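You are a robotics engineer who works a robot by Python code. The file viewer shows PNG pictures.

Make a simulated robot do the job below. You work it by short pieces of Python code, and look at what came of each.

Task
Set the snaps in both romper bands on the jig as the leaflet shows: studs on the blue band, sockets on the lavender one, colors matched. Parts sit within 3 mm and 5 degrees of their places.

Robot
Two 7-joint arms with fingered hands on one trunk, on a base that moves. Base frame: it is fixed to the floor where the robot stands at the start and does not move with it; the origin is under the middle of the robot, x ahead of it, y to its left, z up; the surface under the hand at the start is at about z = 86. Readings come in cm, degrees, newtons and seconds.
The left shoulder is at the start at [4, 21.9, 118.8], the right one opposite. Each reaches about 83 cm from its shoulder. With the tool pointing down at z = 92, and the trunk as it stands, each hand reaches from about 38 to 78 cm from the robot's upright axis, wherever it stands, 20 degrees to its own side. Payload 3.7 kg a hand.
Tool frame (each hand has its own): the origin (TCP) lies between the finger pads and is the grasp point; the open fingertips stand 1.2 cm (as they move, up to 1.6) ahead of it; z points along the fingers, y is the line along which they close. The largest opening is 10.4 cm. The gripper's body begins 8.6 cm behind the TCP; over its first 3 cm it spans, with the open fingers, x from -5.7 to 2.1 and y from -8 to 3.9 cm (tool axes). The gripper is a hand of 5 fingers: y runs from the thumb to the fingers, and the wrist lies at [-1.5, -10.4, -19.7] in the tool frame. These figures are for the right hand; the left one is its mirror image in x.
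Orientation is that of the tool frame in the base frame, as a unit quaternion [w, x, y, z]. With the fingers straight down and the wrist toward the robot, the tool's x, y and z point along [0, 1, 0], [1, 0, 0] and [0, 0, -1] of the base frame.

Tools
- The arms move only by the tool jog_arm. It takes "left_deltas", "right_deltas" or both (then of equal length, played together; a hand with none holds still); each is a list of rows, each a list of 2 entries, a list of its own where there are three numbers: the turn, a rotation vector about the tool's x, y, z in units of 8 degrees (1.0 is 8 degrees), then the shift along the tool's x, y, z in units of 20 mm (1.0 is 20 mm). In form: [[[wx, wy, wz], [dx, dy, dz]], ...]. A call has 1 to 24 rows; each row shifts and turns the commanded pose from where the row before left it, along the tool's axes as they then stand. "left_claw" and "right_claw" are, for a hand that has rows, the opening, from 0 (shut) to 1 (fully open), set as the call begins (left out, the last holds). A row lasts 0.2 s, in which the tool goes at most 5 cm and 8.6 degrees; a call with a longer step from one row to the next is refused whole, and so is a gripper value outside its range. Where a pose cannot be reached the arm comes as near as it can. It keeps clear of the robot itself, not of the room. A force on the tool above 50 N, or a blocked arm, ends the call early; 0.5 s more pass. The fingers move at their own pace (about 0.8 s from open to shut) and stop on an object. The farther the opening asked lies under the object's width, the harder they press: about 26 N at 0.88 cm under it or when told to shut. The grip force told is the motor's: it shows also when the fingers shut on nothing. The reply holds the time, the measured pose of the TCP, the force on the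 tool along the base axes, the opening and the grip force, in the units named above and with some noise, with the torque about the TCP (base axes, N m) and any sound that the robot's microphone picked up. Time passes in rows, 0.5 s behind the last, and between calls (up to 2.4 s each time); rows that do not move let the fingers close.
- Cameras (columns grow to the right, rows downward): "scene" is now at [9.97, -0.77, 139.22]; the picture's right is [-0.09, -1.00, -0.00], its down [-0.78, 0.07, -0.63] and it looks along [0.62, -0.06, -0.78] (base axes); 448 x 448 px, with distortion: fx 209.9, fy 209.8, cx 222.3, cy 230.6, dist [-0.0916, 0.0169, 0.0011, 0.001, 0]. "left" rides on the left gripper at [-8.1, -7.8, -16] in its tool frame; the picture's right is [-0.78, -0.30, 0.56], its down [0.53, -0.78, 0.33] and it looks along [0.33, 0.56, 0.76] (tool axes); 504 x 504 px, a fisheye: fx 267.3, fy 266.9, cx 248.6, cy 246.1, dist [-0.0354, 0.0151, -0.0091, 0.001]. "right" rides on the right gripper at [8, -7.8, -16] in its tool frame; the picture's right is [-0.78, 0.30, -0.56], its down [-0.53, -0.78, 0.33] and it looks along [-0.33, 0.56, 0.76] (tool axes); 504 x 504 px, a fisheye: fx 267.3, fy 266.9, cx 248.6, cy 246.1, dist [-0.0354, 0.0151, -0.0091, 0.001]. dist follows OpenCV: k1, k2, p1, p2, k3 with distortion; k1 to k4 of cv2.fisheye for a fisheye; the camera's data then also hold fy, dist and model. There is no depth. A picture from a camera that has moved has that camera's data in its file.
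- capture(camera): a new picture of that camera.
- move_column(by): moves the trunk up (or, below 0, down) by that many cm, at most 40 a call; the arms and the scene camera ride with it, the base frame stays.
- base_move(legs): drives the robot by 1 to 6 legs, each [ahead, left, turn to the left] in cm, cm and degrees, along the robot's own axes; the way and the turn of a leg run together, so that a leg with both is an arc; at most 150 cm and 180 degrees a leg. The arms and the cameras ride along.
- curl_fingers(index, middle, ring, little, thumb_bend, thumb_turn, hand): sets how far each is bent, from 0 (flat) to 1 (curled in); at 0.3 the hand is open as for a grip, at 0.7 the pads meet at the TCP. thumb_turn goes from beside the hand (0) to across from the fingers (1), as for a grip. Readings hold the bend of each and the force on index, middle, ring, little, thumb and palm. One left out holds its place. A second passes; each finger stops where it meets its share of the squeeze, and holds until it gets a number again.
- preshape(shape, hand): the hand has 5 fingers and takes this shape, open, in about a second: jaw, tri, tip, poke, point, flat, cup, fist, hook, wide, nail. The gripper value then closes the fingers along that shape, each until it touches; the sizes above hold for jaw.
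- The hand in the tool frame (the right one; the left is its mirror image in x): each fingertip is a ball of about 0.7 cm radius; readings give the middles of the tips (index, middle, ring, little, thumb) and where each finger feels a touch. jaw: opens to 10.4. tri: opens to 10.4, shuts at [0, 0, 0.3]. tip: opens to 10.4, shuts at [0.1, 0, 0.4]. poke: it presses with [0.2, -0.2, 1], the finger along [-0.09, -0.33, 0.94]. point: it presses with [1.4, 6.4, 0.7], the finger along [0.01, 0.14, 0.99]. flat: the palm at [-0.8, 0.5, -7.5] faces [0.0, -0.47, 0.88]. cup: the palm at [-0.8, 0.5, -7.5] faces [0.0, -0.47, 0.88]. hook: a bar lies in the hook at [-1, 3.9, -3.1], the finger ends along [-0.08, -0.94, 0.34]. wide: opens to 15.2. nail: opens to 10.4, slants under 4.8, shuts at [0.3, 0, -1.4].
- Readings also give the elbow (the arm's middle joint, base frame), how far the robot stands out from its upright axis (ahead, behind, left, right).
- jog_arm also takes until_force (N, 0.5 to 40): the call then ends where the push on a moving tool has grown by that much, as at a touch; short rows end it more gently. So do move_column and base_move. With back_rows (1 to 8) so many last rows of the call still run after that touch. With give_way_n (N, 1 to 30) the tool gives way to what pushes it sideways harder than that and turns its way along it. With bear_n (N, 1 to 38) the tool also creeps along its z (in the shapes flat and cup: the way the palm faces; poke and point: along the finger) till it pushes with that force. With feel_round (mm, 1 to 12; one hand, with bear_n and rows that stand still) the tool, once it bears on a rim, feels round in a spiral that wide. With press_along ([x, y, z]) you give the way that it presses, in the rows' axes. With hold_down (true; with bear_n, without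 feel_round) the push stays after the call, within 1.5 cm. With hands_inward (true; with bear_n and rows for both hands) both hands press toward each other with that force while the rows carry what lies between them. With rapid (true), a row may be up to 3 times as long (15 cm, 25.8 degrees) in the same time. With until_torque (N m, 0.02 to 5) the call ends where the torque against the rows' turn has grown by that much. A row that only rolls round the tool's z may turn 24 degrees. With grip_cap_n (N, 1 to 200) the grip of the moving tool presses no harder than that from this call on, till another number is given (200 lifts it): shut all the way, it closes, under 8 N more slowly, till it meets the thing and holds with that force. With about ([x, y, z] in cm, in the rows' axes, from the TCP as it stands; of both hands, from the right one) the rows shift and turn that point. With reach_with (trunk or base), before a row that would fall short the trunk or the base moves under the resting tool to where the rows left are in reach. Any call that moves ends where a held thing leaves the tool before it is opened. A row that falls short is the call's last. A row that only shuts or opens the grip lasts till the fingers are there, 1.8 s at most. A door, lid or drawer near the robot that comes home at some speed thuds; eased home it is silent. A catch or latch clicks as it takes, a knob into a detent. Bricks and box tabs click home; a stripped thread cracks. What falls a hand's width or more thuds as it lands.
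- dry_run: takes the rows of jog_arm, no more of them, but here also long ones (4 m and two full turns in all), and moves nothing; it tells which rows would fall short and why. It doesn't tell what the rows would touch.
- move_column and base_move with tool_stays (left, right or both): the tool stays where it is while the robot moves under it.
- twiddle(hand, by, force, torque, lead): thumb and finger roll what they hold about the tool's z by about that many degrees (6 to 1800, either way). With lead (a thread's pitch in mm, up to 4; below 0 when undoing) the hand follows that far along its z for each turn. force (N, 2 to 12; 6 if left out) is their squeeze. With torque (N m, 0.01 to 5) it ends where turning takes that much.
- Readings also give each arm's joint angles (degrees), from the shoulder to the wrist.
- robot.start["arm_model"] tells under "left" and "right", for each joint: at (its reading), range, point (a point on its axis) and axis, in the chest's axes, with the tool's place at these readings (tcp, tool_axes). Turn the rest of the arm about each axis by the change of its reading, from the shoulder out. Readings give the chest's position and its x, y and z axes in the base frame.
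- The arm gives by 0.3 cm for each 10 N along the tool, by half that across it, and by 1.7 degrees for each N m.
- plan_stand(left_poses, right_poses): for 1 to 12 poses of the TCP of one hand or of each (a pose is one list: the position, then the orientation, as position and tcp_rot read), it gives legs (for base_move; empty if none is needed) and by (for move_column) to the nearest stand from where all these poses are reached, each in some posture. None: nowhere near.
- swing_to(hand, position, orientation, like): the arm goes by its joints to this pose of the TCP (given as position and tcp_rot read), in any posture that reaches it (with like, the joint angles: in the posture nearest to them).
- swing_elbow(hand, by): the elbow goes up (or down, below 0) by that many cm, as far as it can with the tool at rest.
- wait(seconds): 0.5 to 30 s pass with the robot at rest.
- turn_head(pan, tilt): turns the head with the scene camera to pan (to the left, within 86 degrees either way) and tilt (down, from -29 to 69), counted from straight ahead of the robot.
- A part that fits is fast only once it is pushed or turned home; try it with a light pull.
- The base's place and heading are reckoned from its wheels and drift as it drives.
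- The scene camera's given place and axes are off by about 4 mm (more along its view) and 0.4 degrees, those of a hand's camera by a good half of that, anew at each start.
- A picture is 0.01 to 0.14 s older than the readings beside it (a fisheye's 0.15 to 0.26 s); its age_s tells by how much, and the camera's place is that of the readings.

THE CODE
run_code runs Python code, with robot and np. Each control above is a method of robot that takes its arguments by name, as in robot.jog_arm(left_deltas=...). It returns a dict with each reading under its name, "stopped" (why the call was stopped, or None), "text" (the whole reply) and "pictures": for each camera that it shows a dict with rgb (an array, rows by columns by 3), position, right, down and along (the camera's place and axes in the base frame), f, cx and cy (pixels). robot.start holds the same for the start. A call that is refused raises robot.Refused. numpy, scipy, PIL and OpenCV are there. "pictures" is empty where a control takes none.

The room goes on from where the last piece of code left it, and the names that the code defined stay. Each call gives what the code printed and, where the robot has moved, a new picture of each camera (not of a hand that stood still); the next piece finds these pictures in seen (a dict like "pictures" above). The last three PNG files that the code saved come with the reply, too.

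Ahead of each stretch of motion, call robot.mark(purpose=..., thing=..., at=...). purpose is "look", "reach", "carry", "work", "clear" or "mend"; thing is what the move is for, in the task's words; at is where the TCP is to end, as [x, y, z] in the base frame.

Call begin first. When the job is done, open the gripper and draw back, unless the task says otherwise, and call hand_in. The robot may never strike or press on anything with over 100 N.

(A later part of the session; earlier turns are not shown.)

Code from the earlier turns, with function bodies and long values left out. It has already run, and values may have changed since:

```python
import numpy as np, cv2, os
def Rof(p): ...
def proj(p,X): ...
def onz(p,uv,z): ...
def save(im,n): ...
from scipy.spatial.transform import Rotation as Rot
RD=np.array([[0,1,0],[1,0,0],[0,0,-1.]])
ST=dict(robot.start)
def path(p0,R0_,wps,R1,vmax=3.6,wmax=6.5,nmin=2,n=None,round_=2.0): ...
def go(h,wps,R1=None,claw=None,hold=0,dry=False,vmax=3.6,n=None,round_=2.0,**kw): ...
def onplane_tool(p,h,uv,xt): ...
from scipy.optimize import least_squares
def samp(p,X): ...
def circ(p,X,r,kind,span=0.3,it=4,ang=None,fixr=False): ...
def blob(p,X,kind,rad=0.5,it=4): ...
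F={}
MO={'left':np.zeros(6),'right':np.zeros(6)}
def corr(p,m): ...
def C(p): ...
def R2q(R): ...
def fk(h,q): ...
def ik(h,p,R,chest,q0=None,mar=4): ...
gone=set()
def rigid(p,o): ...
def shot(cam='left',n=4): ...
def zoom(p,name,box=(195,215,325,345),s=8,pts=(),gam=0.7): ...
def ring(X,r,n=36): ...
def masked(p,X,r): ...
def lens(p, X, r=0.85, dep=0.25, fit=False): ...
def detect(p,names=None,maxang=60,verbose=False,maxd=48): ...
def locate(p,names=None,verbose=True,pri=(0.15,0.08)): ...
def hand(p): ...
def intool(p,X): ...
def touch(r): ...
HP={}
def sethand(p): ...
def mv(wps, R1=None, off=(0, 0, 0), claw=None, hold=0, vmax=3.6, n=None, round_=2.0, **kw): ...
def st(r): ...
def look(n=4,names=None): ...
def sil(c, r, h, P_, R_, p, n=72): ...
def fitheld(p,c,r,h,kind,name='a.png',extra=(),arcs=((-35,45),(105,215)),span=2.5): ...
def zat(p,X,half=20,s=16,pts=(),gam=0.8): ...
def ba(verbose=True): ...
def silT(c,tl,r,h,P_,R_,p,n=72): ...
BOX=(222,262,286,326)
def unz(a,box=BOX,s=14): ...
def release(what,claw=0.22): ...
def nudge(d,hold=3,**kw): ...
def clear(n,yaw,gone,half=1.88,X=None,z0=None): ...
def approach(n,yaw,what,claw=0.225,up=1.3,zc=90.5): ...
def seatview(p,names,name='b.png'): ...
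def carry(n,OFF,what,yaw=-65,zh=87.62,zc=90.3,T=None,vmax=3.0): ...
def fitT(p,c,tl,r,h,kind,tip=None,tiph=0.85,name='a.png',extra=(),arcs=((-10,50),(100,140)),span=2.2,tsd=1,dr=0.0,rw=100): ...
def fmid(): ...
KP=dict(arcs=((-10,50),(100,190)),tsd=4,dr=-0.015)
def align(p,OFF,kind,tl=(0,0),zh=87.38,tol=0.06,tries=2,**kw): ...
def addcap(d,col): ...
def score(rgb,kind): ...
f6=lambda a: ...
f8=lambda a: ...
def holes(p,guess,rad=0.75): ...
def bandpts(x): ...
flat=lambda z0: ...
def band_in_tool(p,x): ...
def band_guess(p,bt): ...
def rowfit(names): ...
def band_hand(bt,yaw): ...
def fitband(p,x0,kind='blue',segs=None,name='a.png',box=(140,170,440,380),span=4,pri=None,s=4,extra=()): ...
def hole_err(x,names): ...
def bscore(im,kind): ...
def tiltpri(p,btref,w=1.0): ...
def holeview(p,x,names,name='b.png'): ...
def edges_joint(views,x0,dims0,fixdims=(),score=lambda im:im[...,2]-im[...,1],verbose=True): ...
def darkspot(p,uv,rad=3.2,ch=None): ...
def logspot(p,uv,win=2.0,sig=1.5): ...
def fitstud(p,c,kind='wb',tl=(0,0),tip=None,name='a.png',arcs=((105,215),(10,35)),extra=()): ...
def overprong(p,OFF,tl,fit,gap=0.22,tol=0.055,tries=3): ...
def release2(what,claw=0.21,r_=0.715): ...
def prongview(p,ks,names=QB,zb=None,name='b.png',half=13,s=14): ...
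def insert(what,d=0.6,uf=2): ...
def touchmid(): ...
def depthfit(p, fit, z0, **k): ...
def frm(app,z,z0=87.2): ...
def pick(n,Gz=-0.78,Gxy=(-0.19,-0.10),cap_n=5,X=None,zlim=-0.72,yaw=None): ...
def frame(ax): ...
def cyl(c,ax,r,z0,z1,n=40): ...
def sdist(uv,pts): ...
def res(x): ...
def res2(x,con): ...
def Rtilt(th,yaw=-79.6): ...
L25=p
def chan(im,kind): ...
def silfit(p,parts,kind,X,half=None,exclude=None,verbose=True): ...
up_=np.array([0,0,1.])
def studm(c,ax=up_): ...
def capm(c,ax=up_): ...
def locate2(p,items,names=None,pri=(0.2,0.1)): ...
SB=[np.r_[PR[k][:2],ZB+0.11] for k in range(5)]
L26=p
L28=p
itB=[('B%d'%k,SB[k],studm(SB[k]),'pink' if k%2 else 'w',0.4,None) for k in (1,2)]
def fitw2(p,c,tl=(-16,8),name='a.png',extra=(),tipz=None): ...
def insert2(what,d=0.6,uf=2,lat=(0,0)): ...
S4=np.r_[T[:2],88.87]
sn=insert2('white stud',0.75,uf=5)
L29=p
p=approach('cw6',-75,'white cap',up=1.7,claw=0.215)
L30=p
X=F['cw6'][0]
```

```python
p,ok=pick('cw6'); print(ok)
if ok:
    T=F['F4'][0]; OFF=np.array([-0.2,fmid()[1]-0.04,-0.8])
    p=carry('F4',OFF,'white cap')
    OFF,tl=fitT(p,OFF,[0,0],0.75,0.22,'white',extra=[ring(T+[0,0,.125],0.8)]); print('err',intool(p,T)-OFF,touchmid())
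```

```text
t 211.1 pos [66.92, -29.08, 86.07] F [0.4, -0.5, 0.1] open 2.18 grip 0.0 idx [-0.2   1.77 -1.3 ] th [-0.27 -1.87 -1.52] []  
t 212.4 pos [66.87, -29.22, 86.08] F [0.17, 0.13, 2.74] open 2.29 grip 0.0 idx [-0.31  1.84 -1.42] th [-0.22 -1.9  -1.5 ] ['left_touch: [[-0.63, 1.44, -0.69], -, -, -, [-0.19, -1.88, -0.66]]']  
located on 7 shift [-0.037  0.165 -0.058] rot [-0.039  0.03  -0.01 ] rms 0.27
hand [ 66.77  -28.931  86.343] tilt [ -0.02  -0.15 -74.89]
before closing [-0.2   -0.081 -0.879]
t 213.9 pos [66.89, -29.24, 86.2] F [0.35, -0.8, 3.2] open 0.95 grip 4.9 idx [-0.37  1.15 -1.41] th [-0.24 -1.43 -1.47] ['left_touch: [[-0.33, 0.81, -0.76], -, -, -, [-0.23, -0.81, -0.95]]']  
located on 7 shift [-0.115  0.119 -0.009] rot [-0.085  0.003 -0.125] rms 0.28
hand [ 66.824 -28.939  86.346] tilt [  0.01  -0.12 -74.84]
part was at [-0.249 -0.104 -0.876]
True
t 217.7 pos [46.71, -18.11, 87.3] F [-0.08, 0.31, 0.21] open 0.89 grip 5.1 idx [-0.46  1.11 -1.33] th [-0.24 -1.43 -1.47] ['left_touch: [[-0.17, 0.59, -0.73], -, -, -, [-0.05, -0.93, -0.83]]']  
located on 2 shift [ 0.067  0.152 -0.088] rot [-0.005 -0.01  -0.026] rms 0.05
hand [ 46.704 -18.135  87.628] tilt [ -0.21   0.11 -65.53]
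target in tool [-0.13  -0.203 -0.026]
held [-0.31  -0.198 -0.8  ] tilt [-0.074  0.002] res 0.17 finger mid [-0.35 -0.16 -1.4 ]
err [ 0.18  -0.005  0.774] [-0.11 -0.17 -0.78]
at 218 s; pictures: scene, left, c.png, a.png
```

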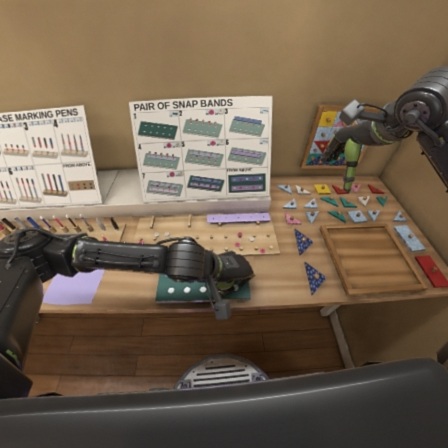

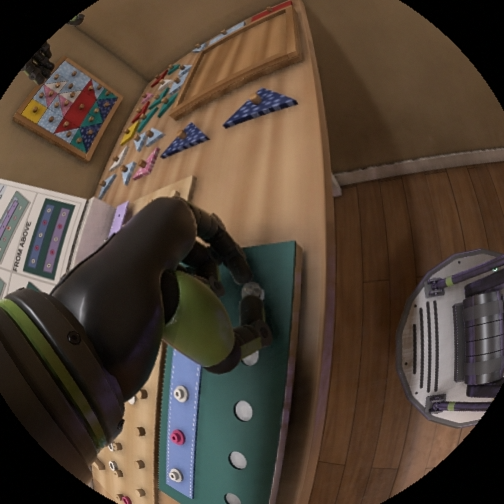

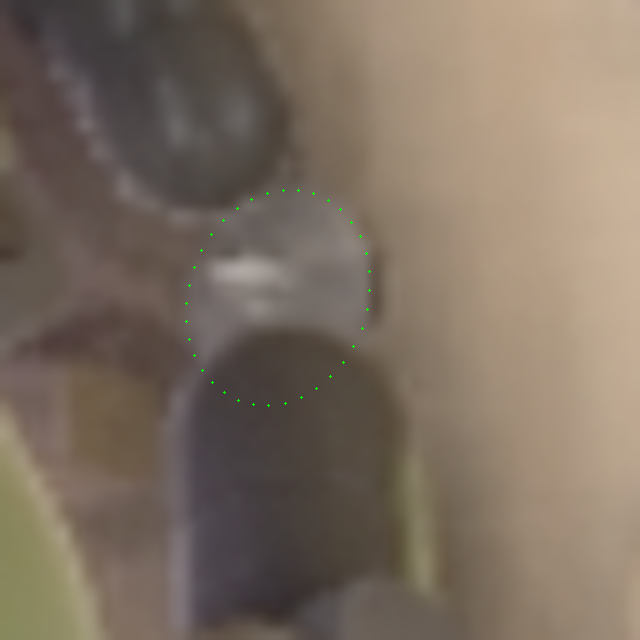

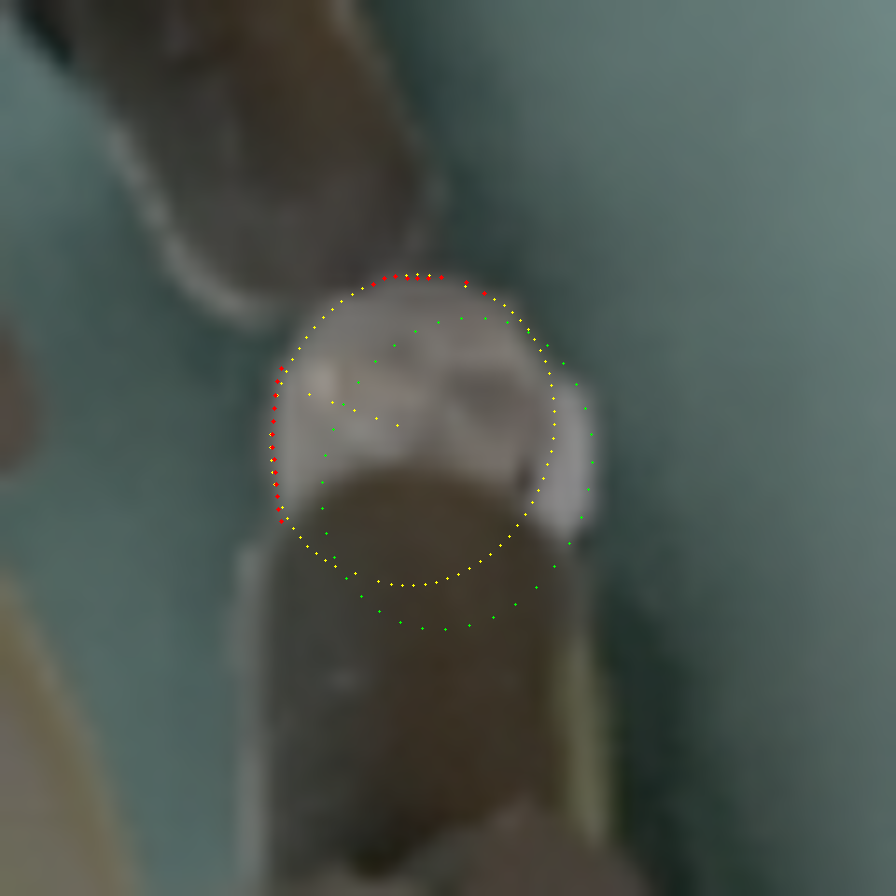

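```python
L31=p
EX={}
for k in range(5): EX['S%d'%k]=[SB[k].copy(),studm,'pink' if k%2 else 'w']
def visible(pc,X,r=0.9,maxang=58):
    d=X-pc['position']; L=np.linalg.norm(d)
    return np.degrees(np.arccos(d@pc['along']/L))<maxang and not masked(pc,X,r) and not masked(pc,X+[0,0,0.6],0.6) and L<32
for n,(X,md,kind) in EX.items():
    Ys=[]
    for q in (L25,L26,L28,L29,L30,L31):
        if n=='S4' and q not in (L30,L31): continue
        pc=C(q)
        if visible(pc,X):
            u,x=silfit(q,md(X),kind,X); Ys.append(onz(pc,u,X[2]).ravel()-X)
    print(n,np.round(Ys,3).tolist())
```

```text
S0 [[0.027, 0.106, 0.0]]
S1 [[-0.031, 0.015, 0.0], [-0.011, 0.004, 0.0], [-0.042, 0.032, 0.0], [-0.03, 0.042, 0.0], [0.001, 0.045, 0.0]]
S2 [[0.018, 0.017, 0.0], [0.034, -0.012, 0.0], [-0.013, 0.066, 0.0], [0.0, 0.068, 0.0], [0.06, 0.075, 0.0]]
S3 [[-0.03, 0.037, 0.0], [0.0, -0.001, 0.0]]
Traceback (most recent call last):
  File "code125", line 10, in <module>
    if n=='S4' and q not in (L30,L31): continue
                   ^^^^^^^^^^^^^^^^^^
ValueError: The truth value of an array with more than one element is ambiguous. Use a.any() or a.all()
at 218 s; pictures: none, as the robot has not moved
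```

```python
for k,d in enumerate([(0,0.06),(-0.025,0.035),(0.01,0.055),(-0.02,0.04),(0,0.04)]): EX['S%d'%k][0][:2]+=d
def locate3(p,names=None,pri=(0.15,0.08),verbose=True):
    p['dp']=np.zeros(6); m=MO[p['cam']]
    for it in range(2):
        o=detect(C(p),names); X=[F[n][0] for n in o]; U_=[o[n] for n in o]; sd=[0.13]*len(o); ns=list(o)
        for n,(c,md,kind) in EX.items():
            if visible(C(p),c):
                try: u,x=silfit(p,md(c),kind,c)
                except Exception as e: continue
                if np.hypot(*x[:2])<5 and abs(x[4])<0.8: X.append(c); U_.append(u); sd.append(0.3); ns.append(n)
        if not X: print('no landmarks'); return {}
        X=np.array(X); U_=np.array(U_); sd=np.array(sd)
        def rs(d):
            e=((proj(corr(p,m+d),X)-U_)/sd[:,None]).ravel()
            return np.r_[np.sign(e)*np.sqrt(4*np.log1p(e*e/4)),d[:3]/pri[0],d[3:]/pri[1]]
        f=least_squares(rs,p['dp'],x_scale=0.1); p['dp']=f.x
    if verbose: print('shift',f.x[:3]@Rof(p),'rot',f.x[3:],' '.join('%s(%.1f,%.1f)'%(n,*e) for n,e in zip(ns,U_-proj(C(p),X))))
    return o
def look(n=4,names=None):
    p=shot(n=n); p['o']=locate3(p,names); sethand(p); print('hand',HP['p'],'tilt',np.round(Rot.from_matrix(HP['R']@RD.T).as_rotvec(degrees=True),2)); return p
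p=L31; p['o']=locate3(p); sethand(p); print(HP['p'])
OFF,tl=fitT(p,OFF,[0,0],0.75,0.22,'white',extra=[ring(T+[0,0,.125],0.8)],name=None); print('err',intool(p,T)-OFF)
p,OFF,ok=align(p,OFF,'white'); print(ok)
```

```text
shift [ 0.09   0.164 -0.117] rot [-0.002  0.018 -0.017] F1(-0.0,-0.0) F2(0.1,-0.0) S0(-0.1,0.2) S1(-0.1,-0.1) S2(-0.3,0.1)
[ 46.72  -18.124  87.595]
held [-0.31  -0.198 -0.8  ] tilt [-0.074  0.002] res 0.17 finger mid [-0.35 -0.16 -1.4 ]
err [ 0.16  -0.001  0.741]
t 218.6 pos [47.02, -18.24, 87.13] F [0.04, 0.25, 0.01] open 0.89 grip 4.7 idx [-0.46  1.11 -1.33] th [-0.24 -1.43 -1.47] ['left_touch: [[-0.12, 0.63, -0.79], -, -, -, [-0.1, -0.94, -0.78]]']  
shift [ 0.097  0.135 -0.098] rot [0.007 0.029 0.014] F1(-0.0,-0.0) F2(0.1,-0.0) S0(-0.0,0.2) S1(0.0,0.0) S2(-0.4,0.1)
hand [ 46.916 -18.125  87.388] tilt [ -0.31   0.08 -65.52]
held [-0.301 -0.195 -0.8  ] tilt [-0.062 -0.022] res 0.12 finger mid [-0.35 -0.16 -1.4 ]
err [-0.028 -0.086  0.534]
t 219.5 pos [46.72, -18.18, 87.08] F [-0.28, 0.07, -0.16] open 0.89 grip 5.5 idx [-0.46  1.11 -1.33] th [-0.24 -1.43 -1.47] ['left_touch: [[-0.16, 0.56, -0.82], -, -, -, [-0.06, -0.91, -0.8]]']  
shift [0.169 0.115 0.014] rot [0.01  0.027 0.041] F1(0.0,-0.1) F2(0.0,-0.0) S0(0.1,0.3) S1(-0.0,0.1) S2(-0.5,0.2)
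hand [ 46.829 -18.1    87.405] tilt [ -0.33   0.05 -65.45]
held [-0.309 -0.2   -0.8  ] tilt [-0.133 -0.058] res 0.14 finger mid [-0.35 -0.16 -1.4 ]
err [ 0.05  -0.023  0.551]
True
at 220 s; pictures: scene, b.png
```

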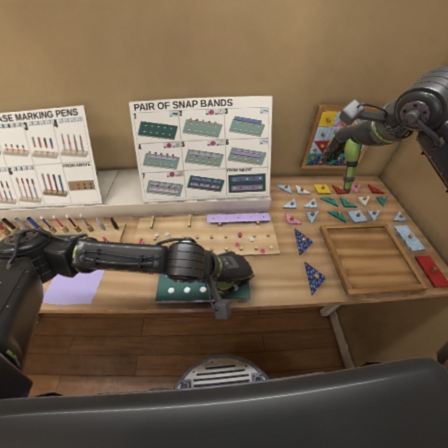

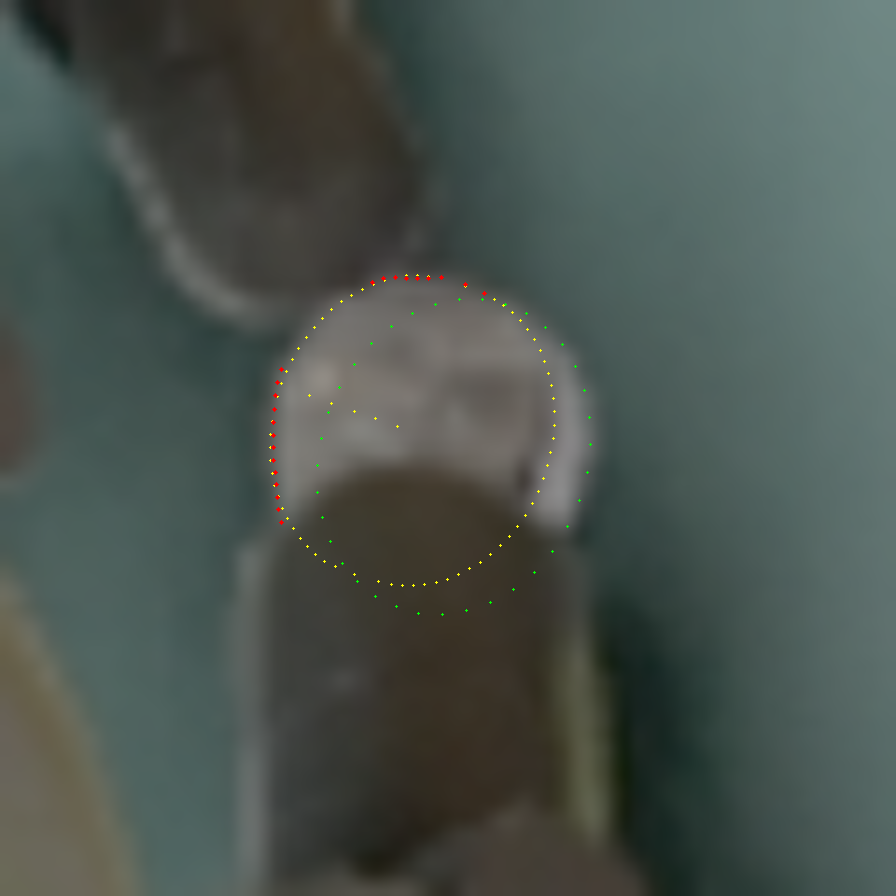

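```python
p=release('white cap')
```

```text
t 221.0 pos [46.72, -18.18, 87.09] F [0.0, 0.14, 0.15] open 2.27 grip 0.2 idx [-0.28  1.87 -1.35] th [-0.34 -2.06 -1.42] []  
shift [0.164 0.111 0.013] rot [0.013 0.025 0.04 ] F1(-0.0,-0.1) F2(0.1,-0.0) S0(0.1,0.3) S1(-0.0,0.1) S2(-0.6,0.2)
hand [ 46.825 -18.107  87.417] tilt [ -0.33   0.04 -65.45]
at 221 s; pictures: scene, left, a.png
```

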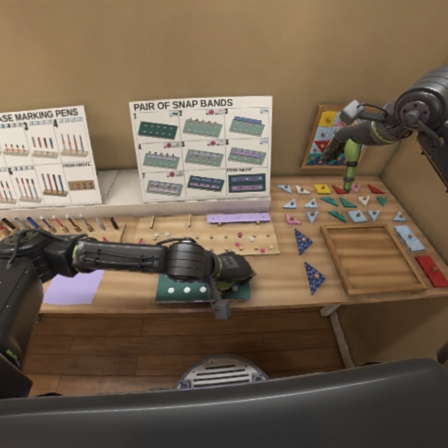

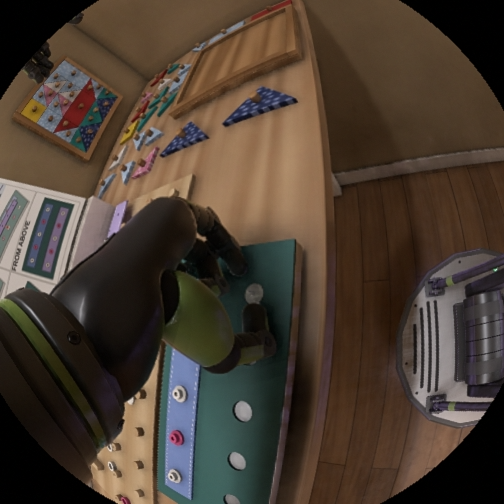

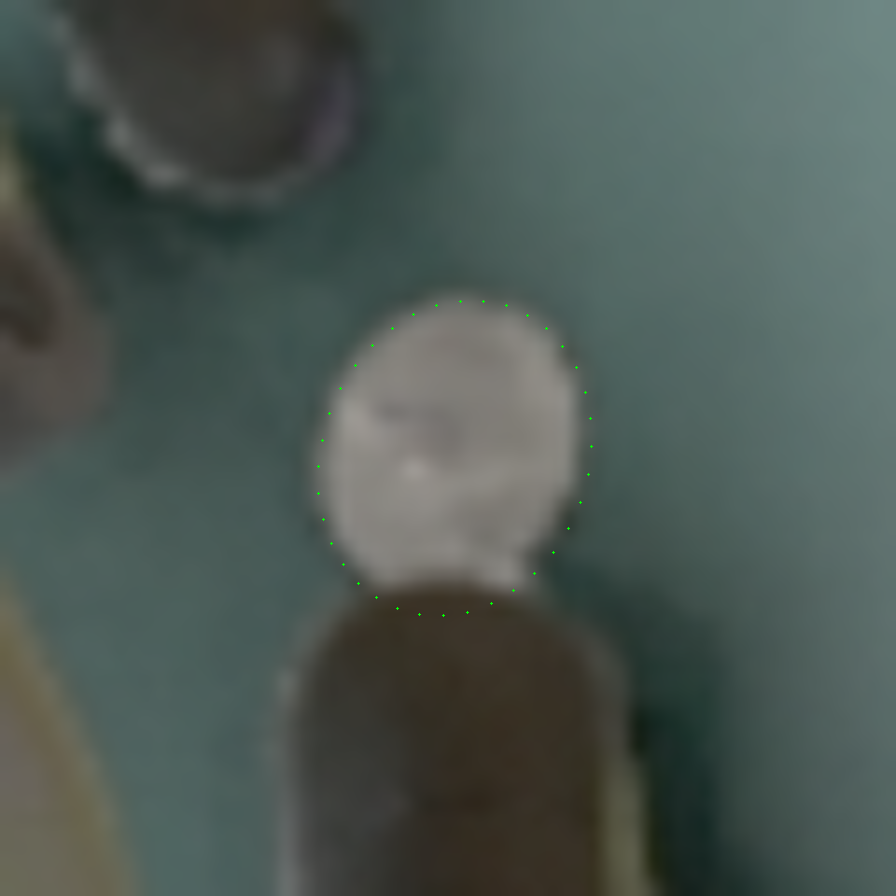

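```python
p=approach('cp4',-35,'pink cap',up=1.7,claw=0.215); L32=p
X=F['cp4'][0]; print(circ(C(p),X,0.77,'pink',span=0.4,it=5))
a=zat(p,X,half=32,s=7,pts=[ring(X,0.75)]); Xq=F['F4'][0]+[0,0,0.06]
b=zat(p,Xq,half=16,s=14,pts=capm(Xq)); c_=zat(p,SB[4],half=16,s=14,pts=studm(SB[4]))
save(np.hstack([a,b,c_]),'a.png')
```

```text
t 223.2 pos [57.9, -27.68, 87.64] F [0.11, 0.08, -0.06] open 2.27 grip 0.1 idx [-0.28  1.87 -1.35] th [-0.34 -2.06 -1.42] []  
shift [-0.048  0.125  0.027] rot [-0.03  -0.027  0.015] cw3(0.0,-0.1) S2(0.3,0.9) S3(-0.0,0.9) S4(-0.3,-0.2)
hand [ 57.972 -27.407  87.914] tilt [  0.56  -0.25 -34.52]
part in tool [-0.374 -0.099  0.742]
(array([ 57.726, -27.692,  87.168]), np.float64(0.7584596119718809), 0.011404473610989166)
at 223 s; pictures: scene, left, a.png
```

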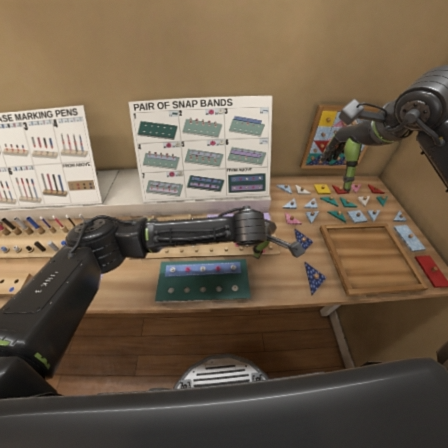

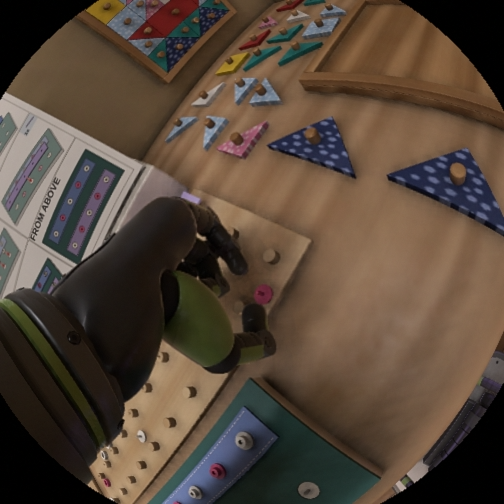

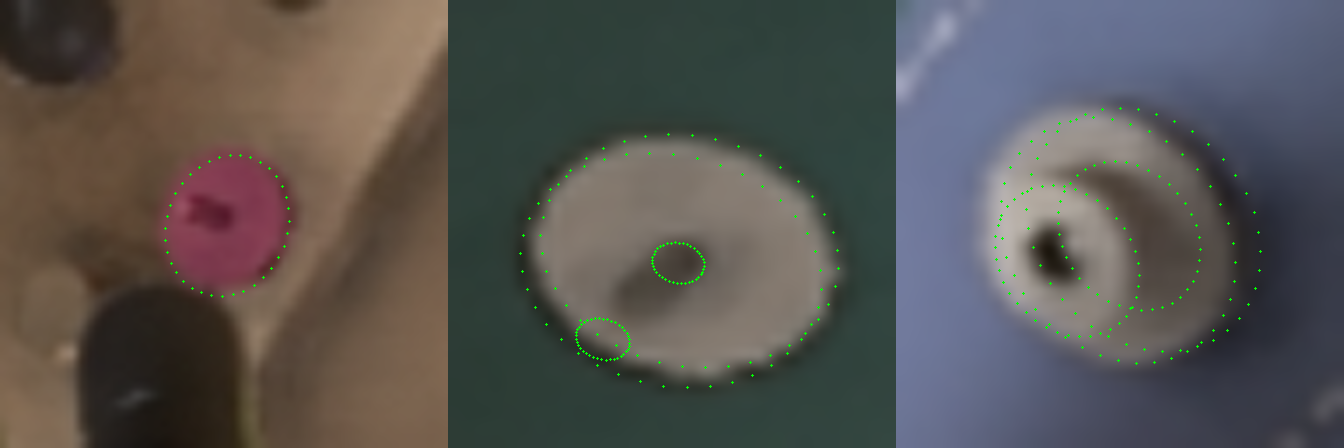

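```python
def seatcap(d,kind):
    EX['Q'+d]=[F[d][0]+[0,0,0.10],lambda c:[cyl(c,up_,0.75,0.0,0.07)],kind]
F['cp4'][0][:2]=[57.726,-27.692]
p,ok=pick('cp4'); print(ok)
if ok:
    T=F['F3'][0]; OFF=np.array([-0.27,fmid()[1]-0.04,-0.8])
    p=carry('F3',OFF,'pink cap')
    OFF,tl=fitT(p,OFF,[0,0],0.75,0.22,'pink',extra=[ring(T+[0,0,.125],0.8)],**KP); print('err',intool(p,T)-OFF,touchmid())
```

```text
t 224.3 pos [58.0, -27.69, 86.25] F [-0.7, 0.1, 0.1] open 2.28 grip 0.0 idx [-0.28  1.87 -1.35] th [-0.34 -2.06 -1.42] []  
t 225.3 pos [57.82, -27.75, 86.09] F [0.3, -0.69, 2.41] open 2.32 grip 0.1 idx [-0.24  1.81 -1.35] th [-0.34 -2.06 -1.42] ['left_touch: [[-0.59, 1.42, -0.76], -, -, -, -]']  
shift [-0.097  0.123 -0.025] rot [-0.002  0.007  0.01 ] S3(0.1,0.8) S4(-0.1,-0.5)
hand [ 57.88  -27.744  86.406] tilt [  0.42  -0.36 -34.79]
before closing [-0.038 -0.153 -0.762]
t 226.8 pos [57.84, -27.72, 86.13] F [1.08, -0.27, 3.42] open 0.95 grip 5.4 idx [-0.38  1.12 -1.39] th [-0.29 -1.43 -1.54] ['left_touch: [[-0.29, 0.81, -0.81], -, -, -, [-0.37, -0.9, -0.86]]']  
shift [-0.075  0.064 -0.024] rot [0.001 0.007 0.012] S3(0.2,0.3) S4(-0.2,-1.2)
hand [ 57.934 -27.767  86.451] tilt [  0.41  -0.37 -34.75]
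part was at [-0.051 -0.211 -0.718]
True
t 230.2 pos [46.86, -14.03, 87.31] F [0.09, 0.09, -0.12] open 0.88 grip 5.2 idx [-0.35  1.05 -1.33] th [-0.29 -1.43 -1.54] ['left_touch: [[-0.09, 0.58, -0.72], -, -, -, [-0.28, -0.92, -0.92]]']  
shift [-0.001  0.041  0.011] rot [-0.003 -0.001 -0.007] F0(-0.1,-0.0) F1(0.1,-0.0) S0(0.1,0.1) S1(-0.1,-0.0)
hand [ 46.989 -13.829  87.507] tilt [ -0.22   0.16 -65.02]
target in tool [-0.254 -0.115 -0.146]
held [-0.248 -0.168 -0.8  ] tilt [ 5.052 -0.5  ] res 0.09 finger mid [-0.32  -0.19  -1.435]
err [-0.006  0.053  0.654] [-0.185 -0.17  -0.82 ]
at 230 s; pictures: scene, left, c.png, a.png
```

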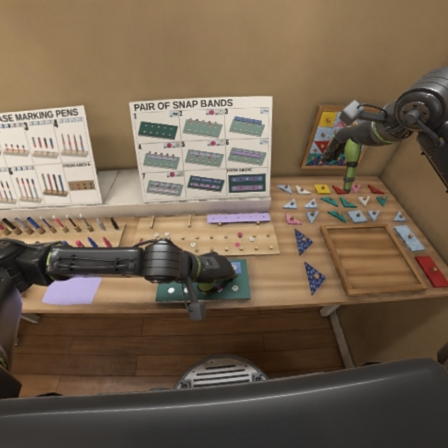

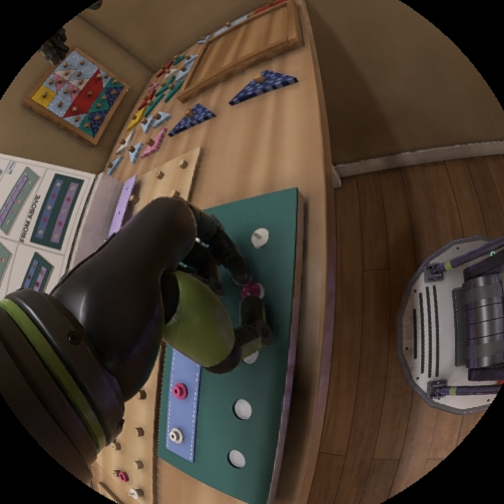

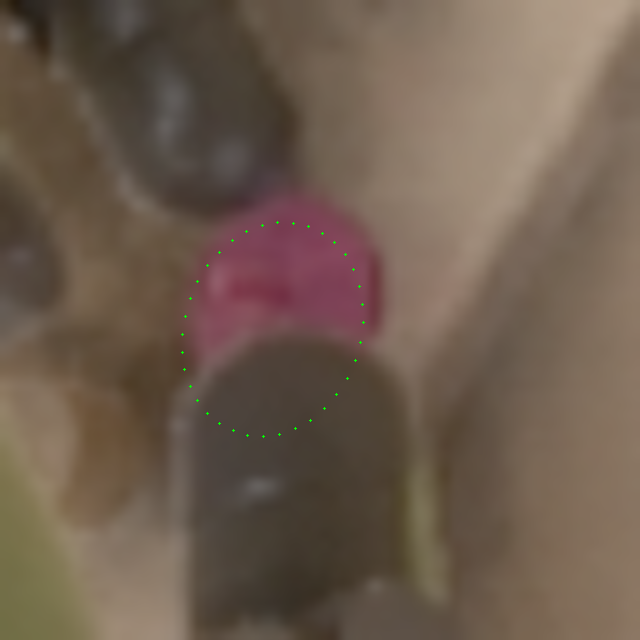

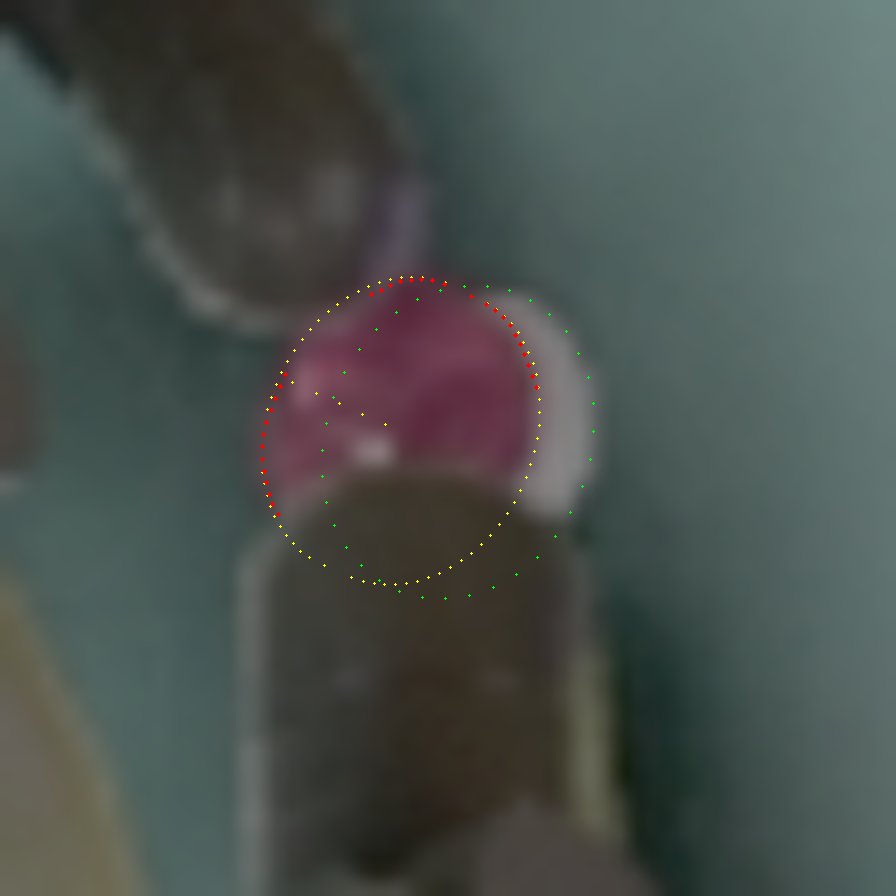

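```python
seatcap('F4','w')
p,OFF,ok=align(p,OFF,'pink',tl=tl,tol=0.052,tries=1,**KP); e=intool(p,T)-OFF; print(ok,e)
if np.hypot(*e[:2])<0.065: p=release('pink cap')
```

```text
t 231.1 pos [46.88, -13.87, 87.07] F [-0.03, -0.12, -0.35] open 0.88 grip 5.1 idx [-0.35  1.05 -1.33] th [-0.29 -1.43 -1.54] ['left_touch: [[-0.11, 0.64, -0.81], -, -, -, [-0.35, -0.88, -0.91]]']  
shift [ 0.056  0.196 -0.011] rot [-0.017 -0.001  0.015] F0(-0.0,0.0) F1(0.0,-0.0) S0(0.1,0.0) S1(-0.1,-0.0) QF4(-0.1,-0.0)
hand [ 47.013 -13.809  87.376] tilt [ -0.26   0.19 -64.98]
held [-0.245 -0.153 -0.8  ] tilt [8.651 0.306] res 0.07 finger mid [-0.32  -0.19  -1.435]
err [-0.039  0.046  0.523]
False [-0.039  0.046  0.523]
t 232.6 pos [46.88, -13.88, 87.08] F [0.15, 0.04, -0.23] open 2.22 grip 0.1 idx [-0.24  1.88 -1.38] th [-0.35 -1.88 -1.58] []  
shift [ 0.061  0.192 -0.012] rot [-0.013 -0.003  0.006] F0(-0.0,0.0) F1(0.0,-0.0) S0(0.1,0.1) S1(-0.1,-0.0)
hand [ 47.012 -13.819  87.388] tilt [ -0.27   0.18 -64.98]
at 233 s; pictures: scene, left, b.png, a.png
```

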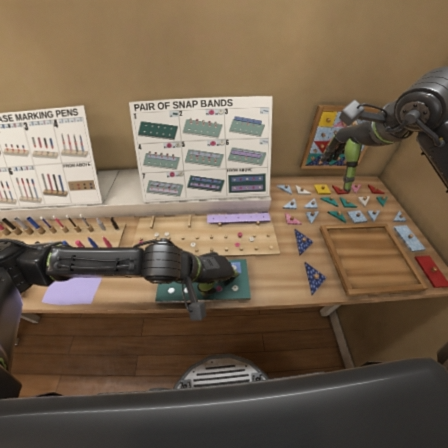

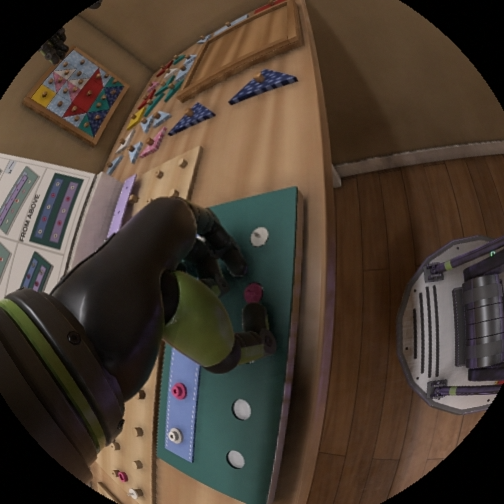

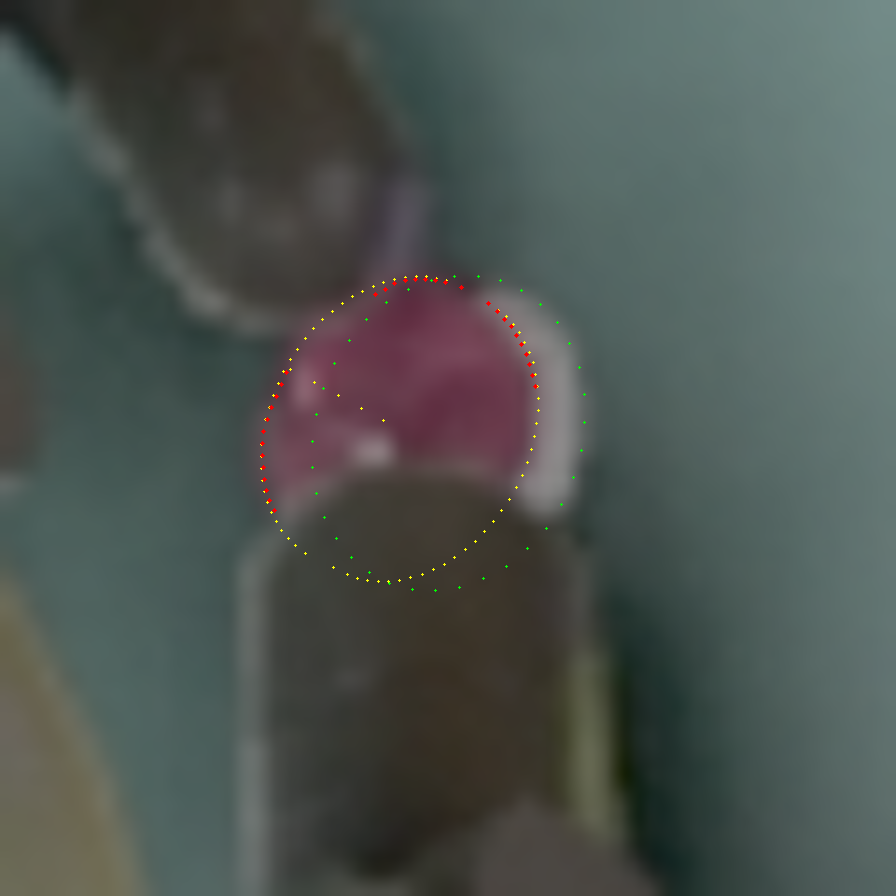

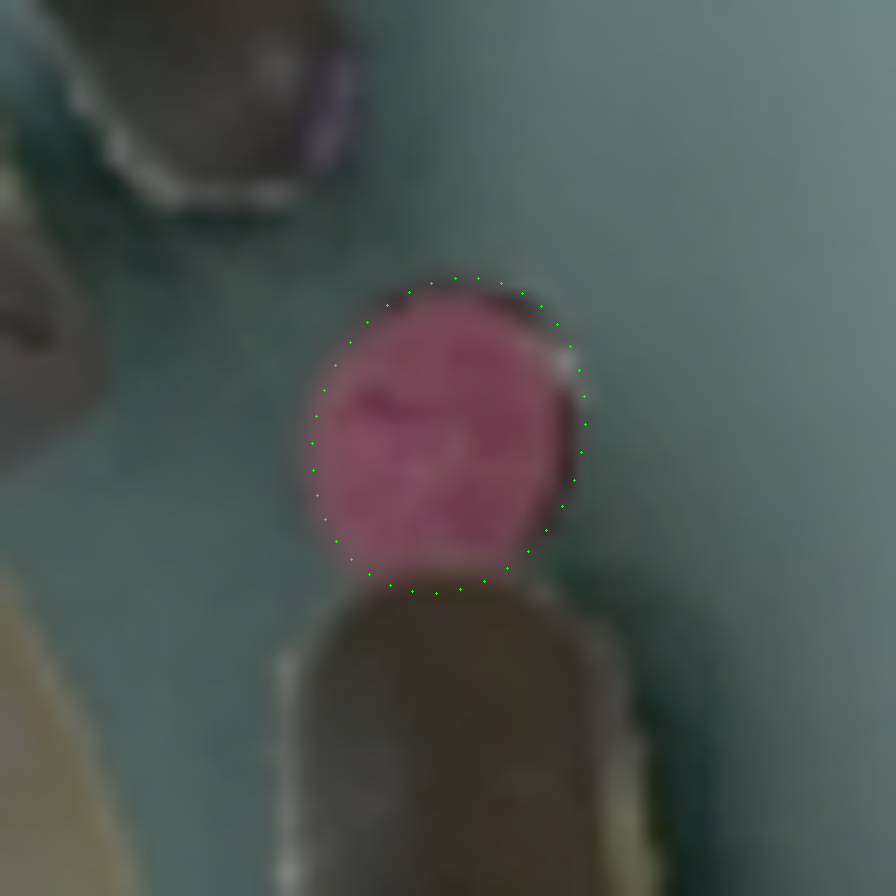

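```python
p=approach('cw3',-92,'white cap',up=1.7,claw=0.215); L33=p
X=F['cw3'][0]; print(circ(C(p),X,0.77,'white',span=0.4,it=5),X)
def prongm(d): return [ring(F[d][0]+[0,0,0.125],0.8),F[d][0]+np.outer(np.arange(0.17,1.0,0.2),[0,0,1])]
def seats(p,ds,name='b.png'):
    ds=[d for d in ds if visible(C(p),F[d][0],maxang=64)]; print('visible',ds)
    if ds: save(np.hstack([zat(p,F[d][0],half=14,s=14,pts=prongm(d)) for d in ds]),name)
save(zat(p,X,half=32,s=10,pts=[ring(X,0.75)]),'a.png'); seats(p,['F3','F4'])
```

```text
t 235.0 pos [61.98, -7.11, 87.77] F [0.01, -0.23, 0.04] open 2.22 grip 0.1 idx [-0.24  1.88 -1.38] th [-0.35 -1.88 -1.58] []  
shift [-0.006 -0.055 -0.015] rot [0.001 0.127 0.093] F0(0.0,0.1) F1(-0.1,0.0) F2(-0.1,0.1) cp3(-0.1,0.1) kw1(0.0,0.0) kw2(-0.0,-0.0) S0(1.4,-2.5) S1(0.3,-1.2) S2(0.3,-1.3) S3(0.7,-0.3) S4(-0.9,-0.3) QF4(-0.3,-0.1)
hand [61.901 -7.076 88.066] tilt [ -0.3    0.01 -91.86]
part in tool [-0.029 -0.054  0.843]
(array([61.802, -7.029, 87.224]), np.float64(0.7353383505588745), 0.02297675586228287) [61.871 -7.024 87.224]
visible ['F3', 'F4']
at 235 s; pictures: scene, left, a.png, b.png
```

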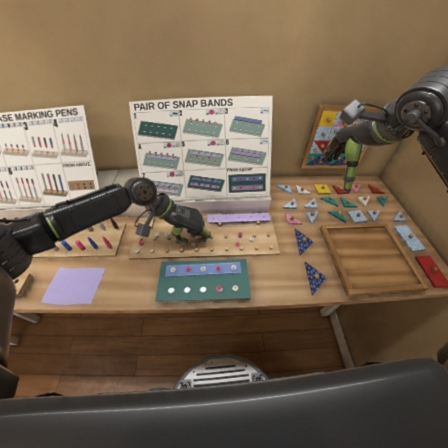

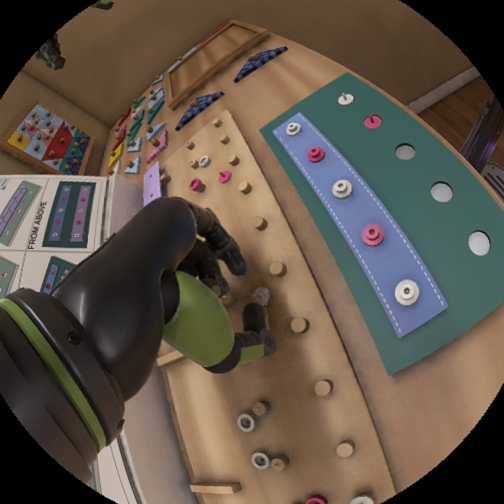

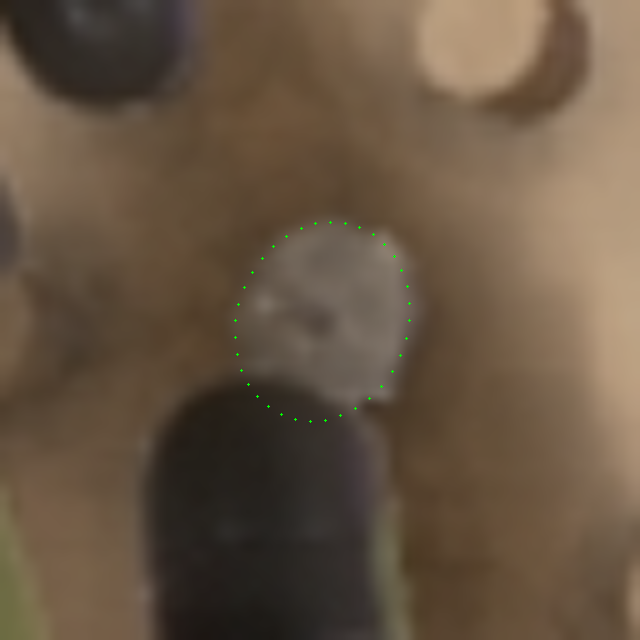

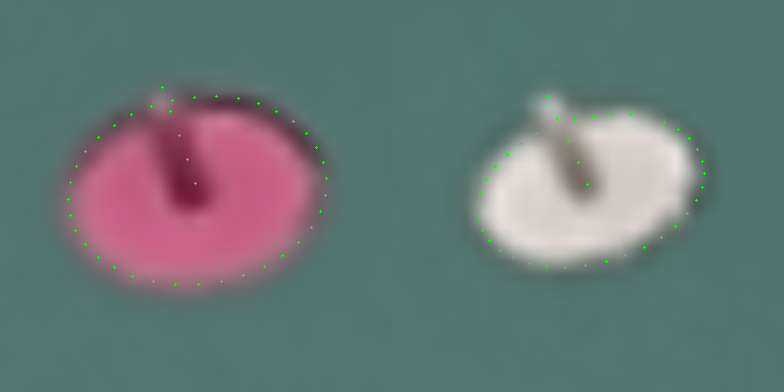

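```python
PICS=[L25,L26,L28,L29,L30,L31,L32,L33]
def miniba(PICS,keys,verbose=True,excl=lambda i,n:False):
    obs=[]
    for i,q in enumerate(PICS):
        o=q.get('o') or {}
        if 'ofix' not in q: q['ofix']={n:(F[n][0].copy(),u) for n,u in o.items()}
        e={}
        for n in keys:
            c,md,kind=EX[n]
            if visible(C(q),c) and not excl(i,n):
                u,x=silfit(q,md(c),kind,c)
                if np.hypot(*x[:2])<5 and abs(x[4])<0.8: e[n]=u
        obs.append(e)
    X0=np.array([EX[n][0] for n in keys]); m=MO['left']; N=len(PICS)
    def rs(x):
        dp=x[:6*N].reshape(N,6); X=x[6*N:].reshape(-1,3); r=[(dp/np.array([.15,.15,.15,.08,.08,.08])).ravel(),((X-X0)/0.3).ravel()]
        for i,q in enumerate(PICS):
            pc=corr(q,m+dp[i])
            if q['ofix']:
                e=((proj(pc,np.array([v[0] for v in q['ofix'].values()]))-np.array([v[1] for v in q['ofix'].values()]))/0.13).ravel(); r.append(np.sign(e)*np.sqrt(4*np.log1p(e*e/4)))
            if obs[i]:
                e=((proj(pc,X[[keys.index(n) for n in obs[i]]])-np.array(list(obs[i].values())))/0.25).ravel(); r.append(np.sign(e)*np.sqrt(4*np.log1p(e*e/4)))
        return np.concatenate(r)
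    f=least_squares(rs,np.r_[np.concatenate([q['dp'] for q in PICS]),X0.ravel()],x_scale=0.1,max_nfev=15)
    X=f.x[6*N:].reshape(-1,3); cov=np.sqrt(np.diag(np.linalg.inv(f.jac.T@f.jac)))[6*N:].reshape(-1,3)
    for k,n in enumerate(keys): print(n,X[k],'moved',X[k]-X0[k],'sd',cov[k],'views',sum(n in e for e in obs))
    print('cost',2*f.cost,len(f.fun)-len(f.x))
    for i,q in enumerate(PICS): q['dp']=f.x[6*i:6*i+6]
    return X
for q in (L25,L26,L29):
    if 'o' not in q: q['o']={n:u for n,u in detect(C(q),['F0','F1','F2']).items()}
keys=['S%d'%k for k in range(5)]
Xs=miniba(PICS,keys,excl=lambda i,n:(n=='S4' and i<4))
save(np.hstack([zat(L33,Xs[k],half=16,s=8,pts=studm(Xs[k])) for k in range(5)]),'a.png')
```

```text
S0 [53.032 -1.62  88.264] moved [-0.135 -0.059  0.124] sd [0.015 0.015 0.033] views 2
S1 [52.83  -5.8   88.204] moved [-0.062 -0.032  0.064] sd [0.013 0.012 0.017] views 6
S2 [52.619 -9.904 88.226] moved [-0.077 -0.01   0.086] sd [0.013 0.011 0.016] views 7
S3 [ 52.434 -14.082  88.193] moved [-0.051  0.052  0.053] sd [0.015 0.021 0.019] views 4
S4 [ 52.325 -18.271  88.216] moved [ 0.036 -0.015  0.076] sd [0.019 0.029 0.028] views 2
cost 45.48200089185754 80
at 235 s; pictures: a.png
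```

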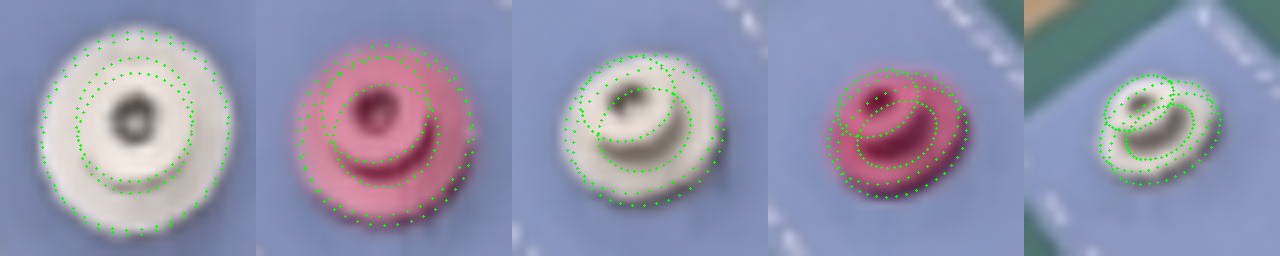

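```python
for k in range(5): EX['S%d'%k][0]=Xs[k].copy()
p=L33; p['o']=locate3(p); sethand(p)
seatcap('F3','pink'); u,x=silfit(p,EX['QF3'][1](EX['QF3'][0]),'pink',EX['QF3'][0]); EX['QF3'][0]=onz(C(p),u,EX['QF3'][0][2]).ravel(); print(EX['QF3'][0]-F['F3'][0])
F['cw3'][0][:2]=[61.84,-7.03]
p,ok=pick('cw3',Gxy=(-0.22,-0.10)); print(ok)
if ok:
    T=F['F2'][0]; OFF=np.array([-0.27,fmid()[1]-0.02,-0.8])
    p=carry('F2',OFF,'white cap',zh=87.58)
    OFF,tl=fitT(p,OFF,[0,0],0.75,0.22,'white',extra=[ring(T+[0,0,.125],0.8)]); print('err',intool(p,T)-OFF,touchmid())
```

```text
shift [-0.026 -0.055 -0.016] rot [-0.008  0.088  0.113] F0(0.0,0.0) F1(-0.0,-0.0) F2(-0.0,0.1) cp3(-0.1,-0.0) kw1(0.1,0.0) kw2(-0.0,-0.1) S0(0.1,0.0) S1(0.1,0.0) S2(-0.0,-0.0) S3(0.1,0.0) S4(-0.1,0.1) QF4(-0.2,-0.1)
[0.032 0.014 0.1  ]
t 236.1 pos [62.16, -7.38, 86.2] F [0.5, 0.7, 0.2] open 2.23 grip 0.0 idx [-0.24  1.88 -1.38] th [-0.35 -1.88 -1.58] ['left_touch: [[-0.58, 1.33, -0.54], -, -, -, -]']  
t 237.2 pos [62.17, -7.4, 86.15] F [0.03, -0.37, 2.73] open 2.26 grip 0.0 idx [-0.2   1.78 -1.32] th [-0.35 -1.88 -1.58] ['left_touch: [[-0.59, 1.38, -0.73], -, -, -, [-0.35, -1.86, -0.73]]']  
shift [-0.05  -0.007  0.121] rot [-0.008 -0.043  0.129] F1(0.0,0.0) F2(-0.0,-0.0) cp3(0.1,0.1) kw1(0.0,0.1) kw2(0.0,-0.1) S0(0.0,0.2) S1(0.0,0.1) S2(-0.1,-0.0) S3(0.1,-0.0) S4(-0.1,-0.1) QF4(-0.3,-0.2) QF3(-0.0,-0.1)
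hand [62.133 -7.22  86.421] tilt [ -0.31  -0.1  -91.79]
before closing [-0.3   -0.177 -0.802]
t 238.7 pos [62.19, -7.3, 86.03] F [0.09, -0.25, 2.76] open 1.03 grip 5.3 idx [-0.31  1.12 -1.37] th [-0.25 -1.46 -1.49] ['left_touch: [[-0.37, 0.81, -0.94], -, -, -, [-0.34, -0.83, -0.93]]']  
shift [-0.073  0.068 -0.043] rot [-0.064 -0.006 -0.053] F1(0.0,0.0) F2(-0.0,0.0) cp3(-0.0,0.1) kw1(-0.0,0.0) kw2(-0.0,-0.1) S0(0.1,0.1) S1(0.1,0.0) S2(-0.1,-0.0) S3(0.3,-0.0) S4(-0.0,-0.1) QF4(-0.2,-0.1) QF3(0.1,-0.1)
hand [62.072 -7.171 86.406] tilt [ -0.24  -0.04 -91.78]
part was at [-0.238 -0.131 -0.817]
True
t 241.9 pos [47.32, -9.81, 87.07] F [-0.08, 0.16, 0.05] open 0.97 grip 5.4 idx [-0.31  1.12 -1.37] th [-0.25 -1.46 -1.49] ['left_touch: [[-0.11, 0.57, -0.82], -, -, -, [-0.28, -0.89, -0.75]]']  
shift [-0.006 -0.024 -0.018] rot [-0.005 -0.001 -0.004] F0(-0.0,-0.0) S0(0.0,0.0) QF4(0.1,-0.2) QF3(-0.1,0.2)
hand [47.341 -9.725 87.368] tilt [  0.29  -0.11 -65.06]
target in tool [-0.352 -0.232 -0.286]
held [-0.359 -0.166 -0.8  ] tilt [0.106 0.002] res 0.16 finger mid [-0.28 -0.17 -1.43]
err [ 0.007 -0.066  0.514] [-0.195 -0.16  -0.785]
at 242 s; pictures: scene, left, c.png, a.png
```

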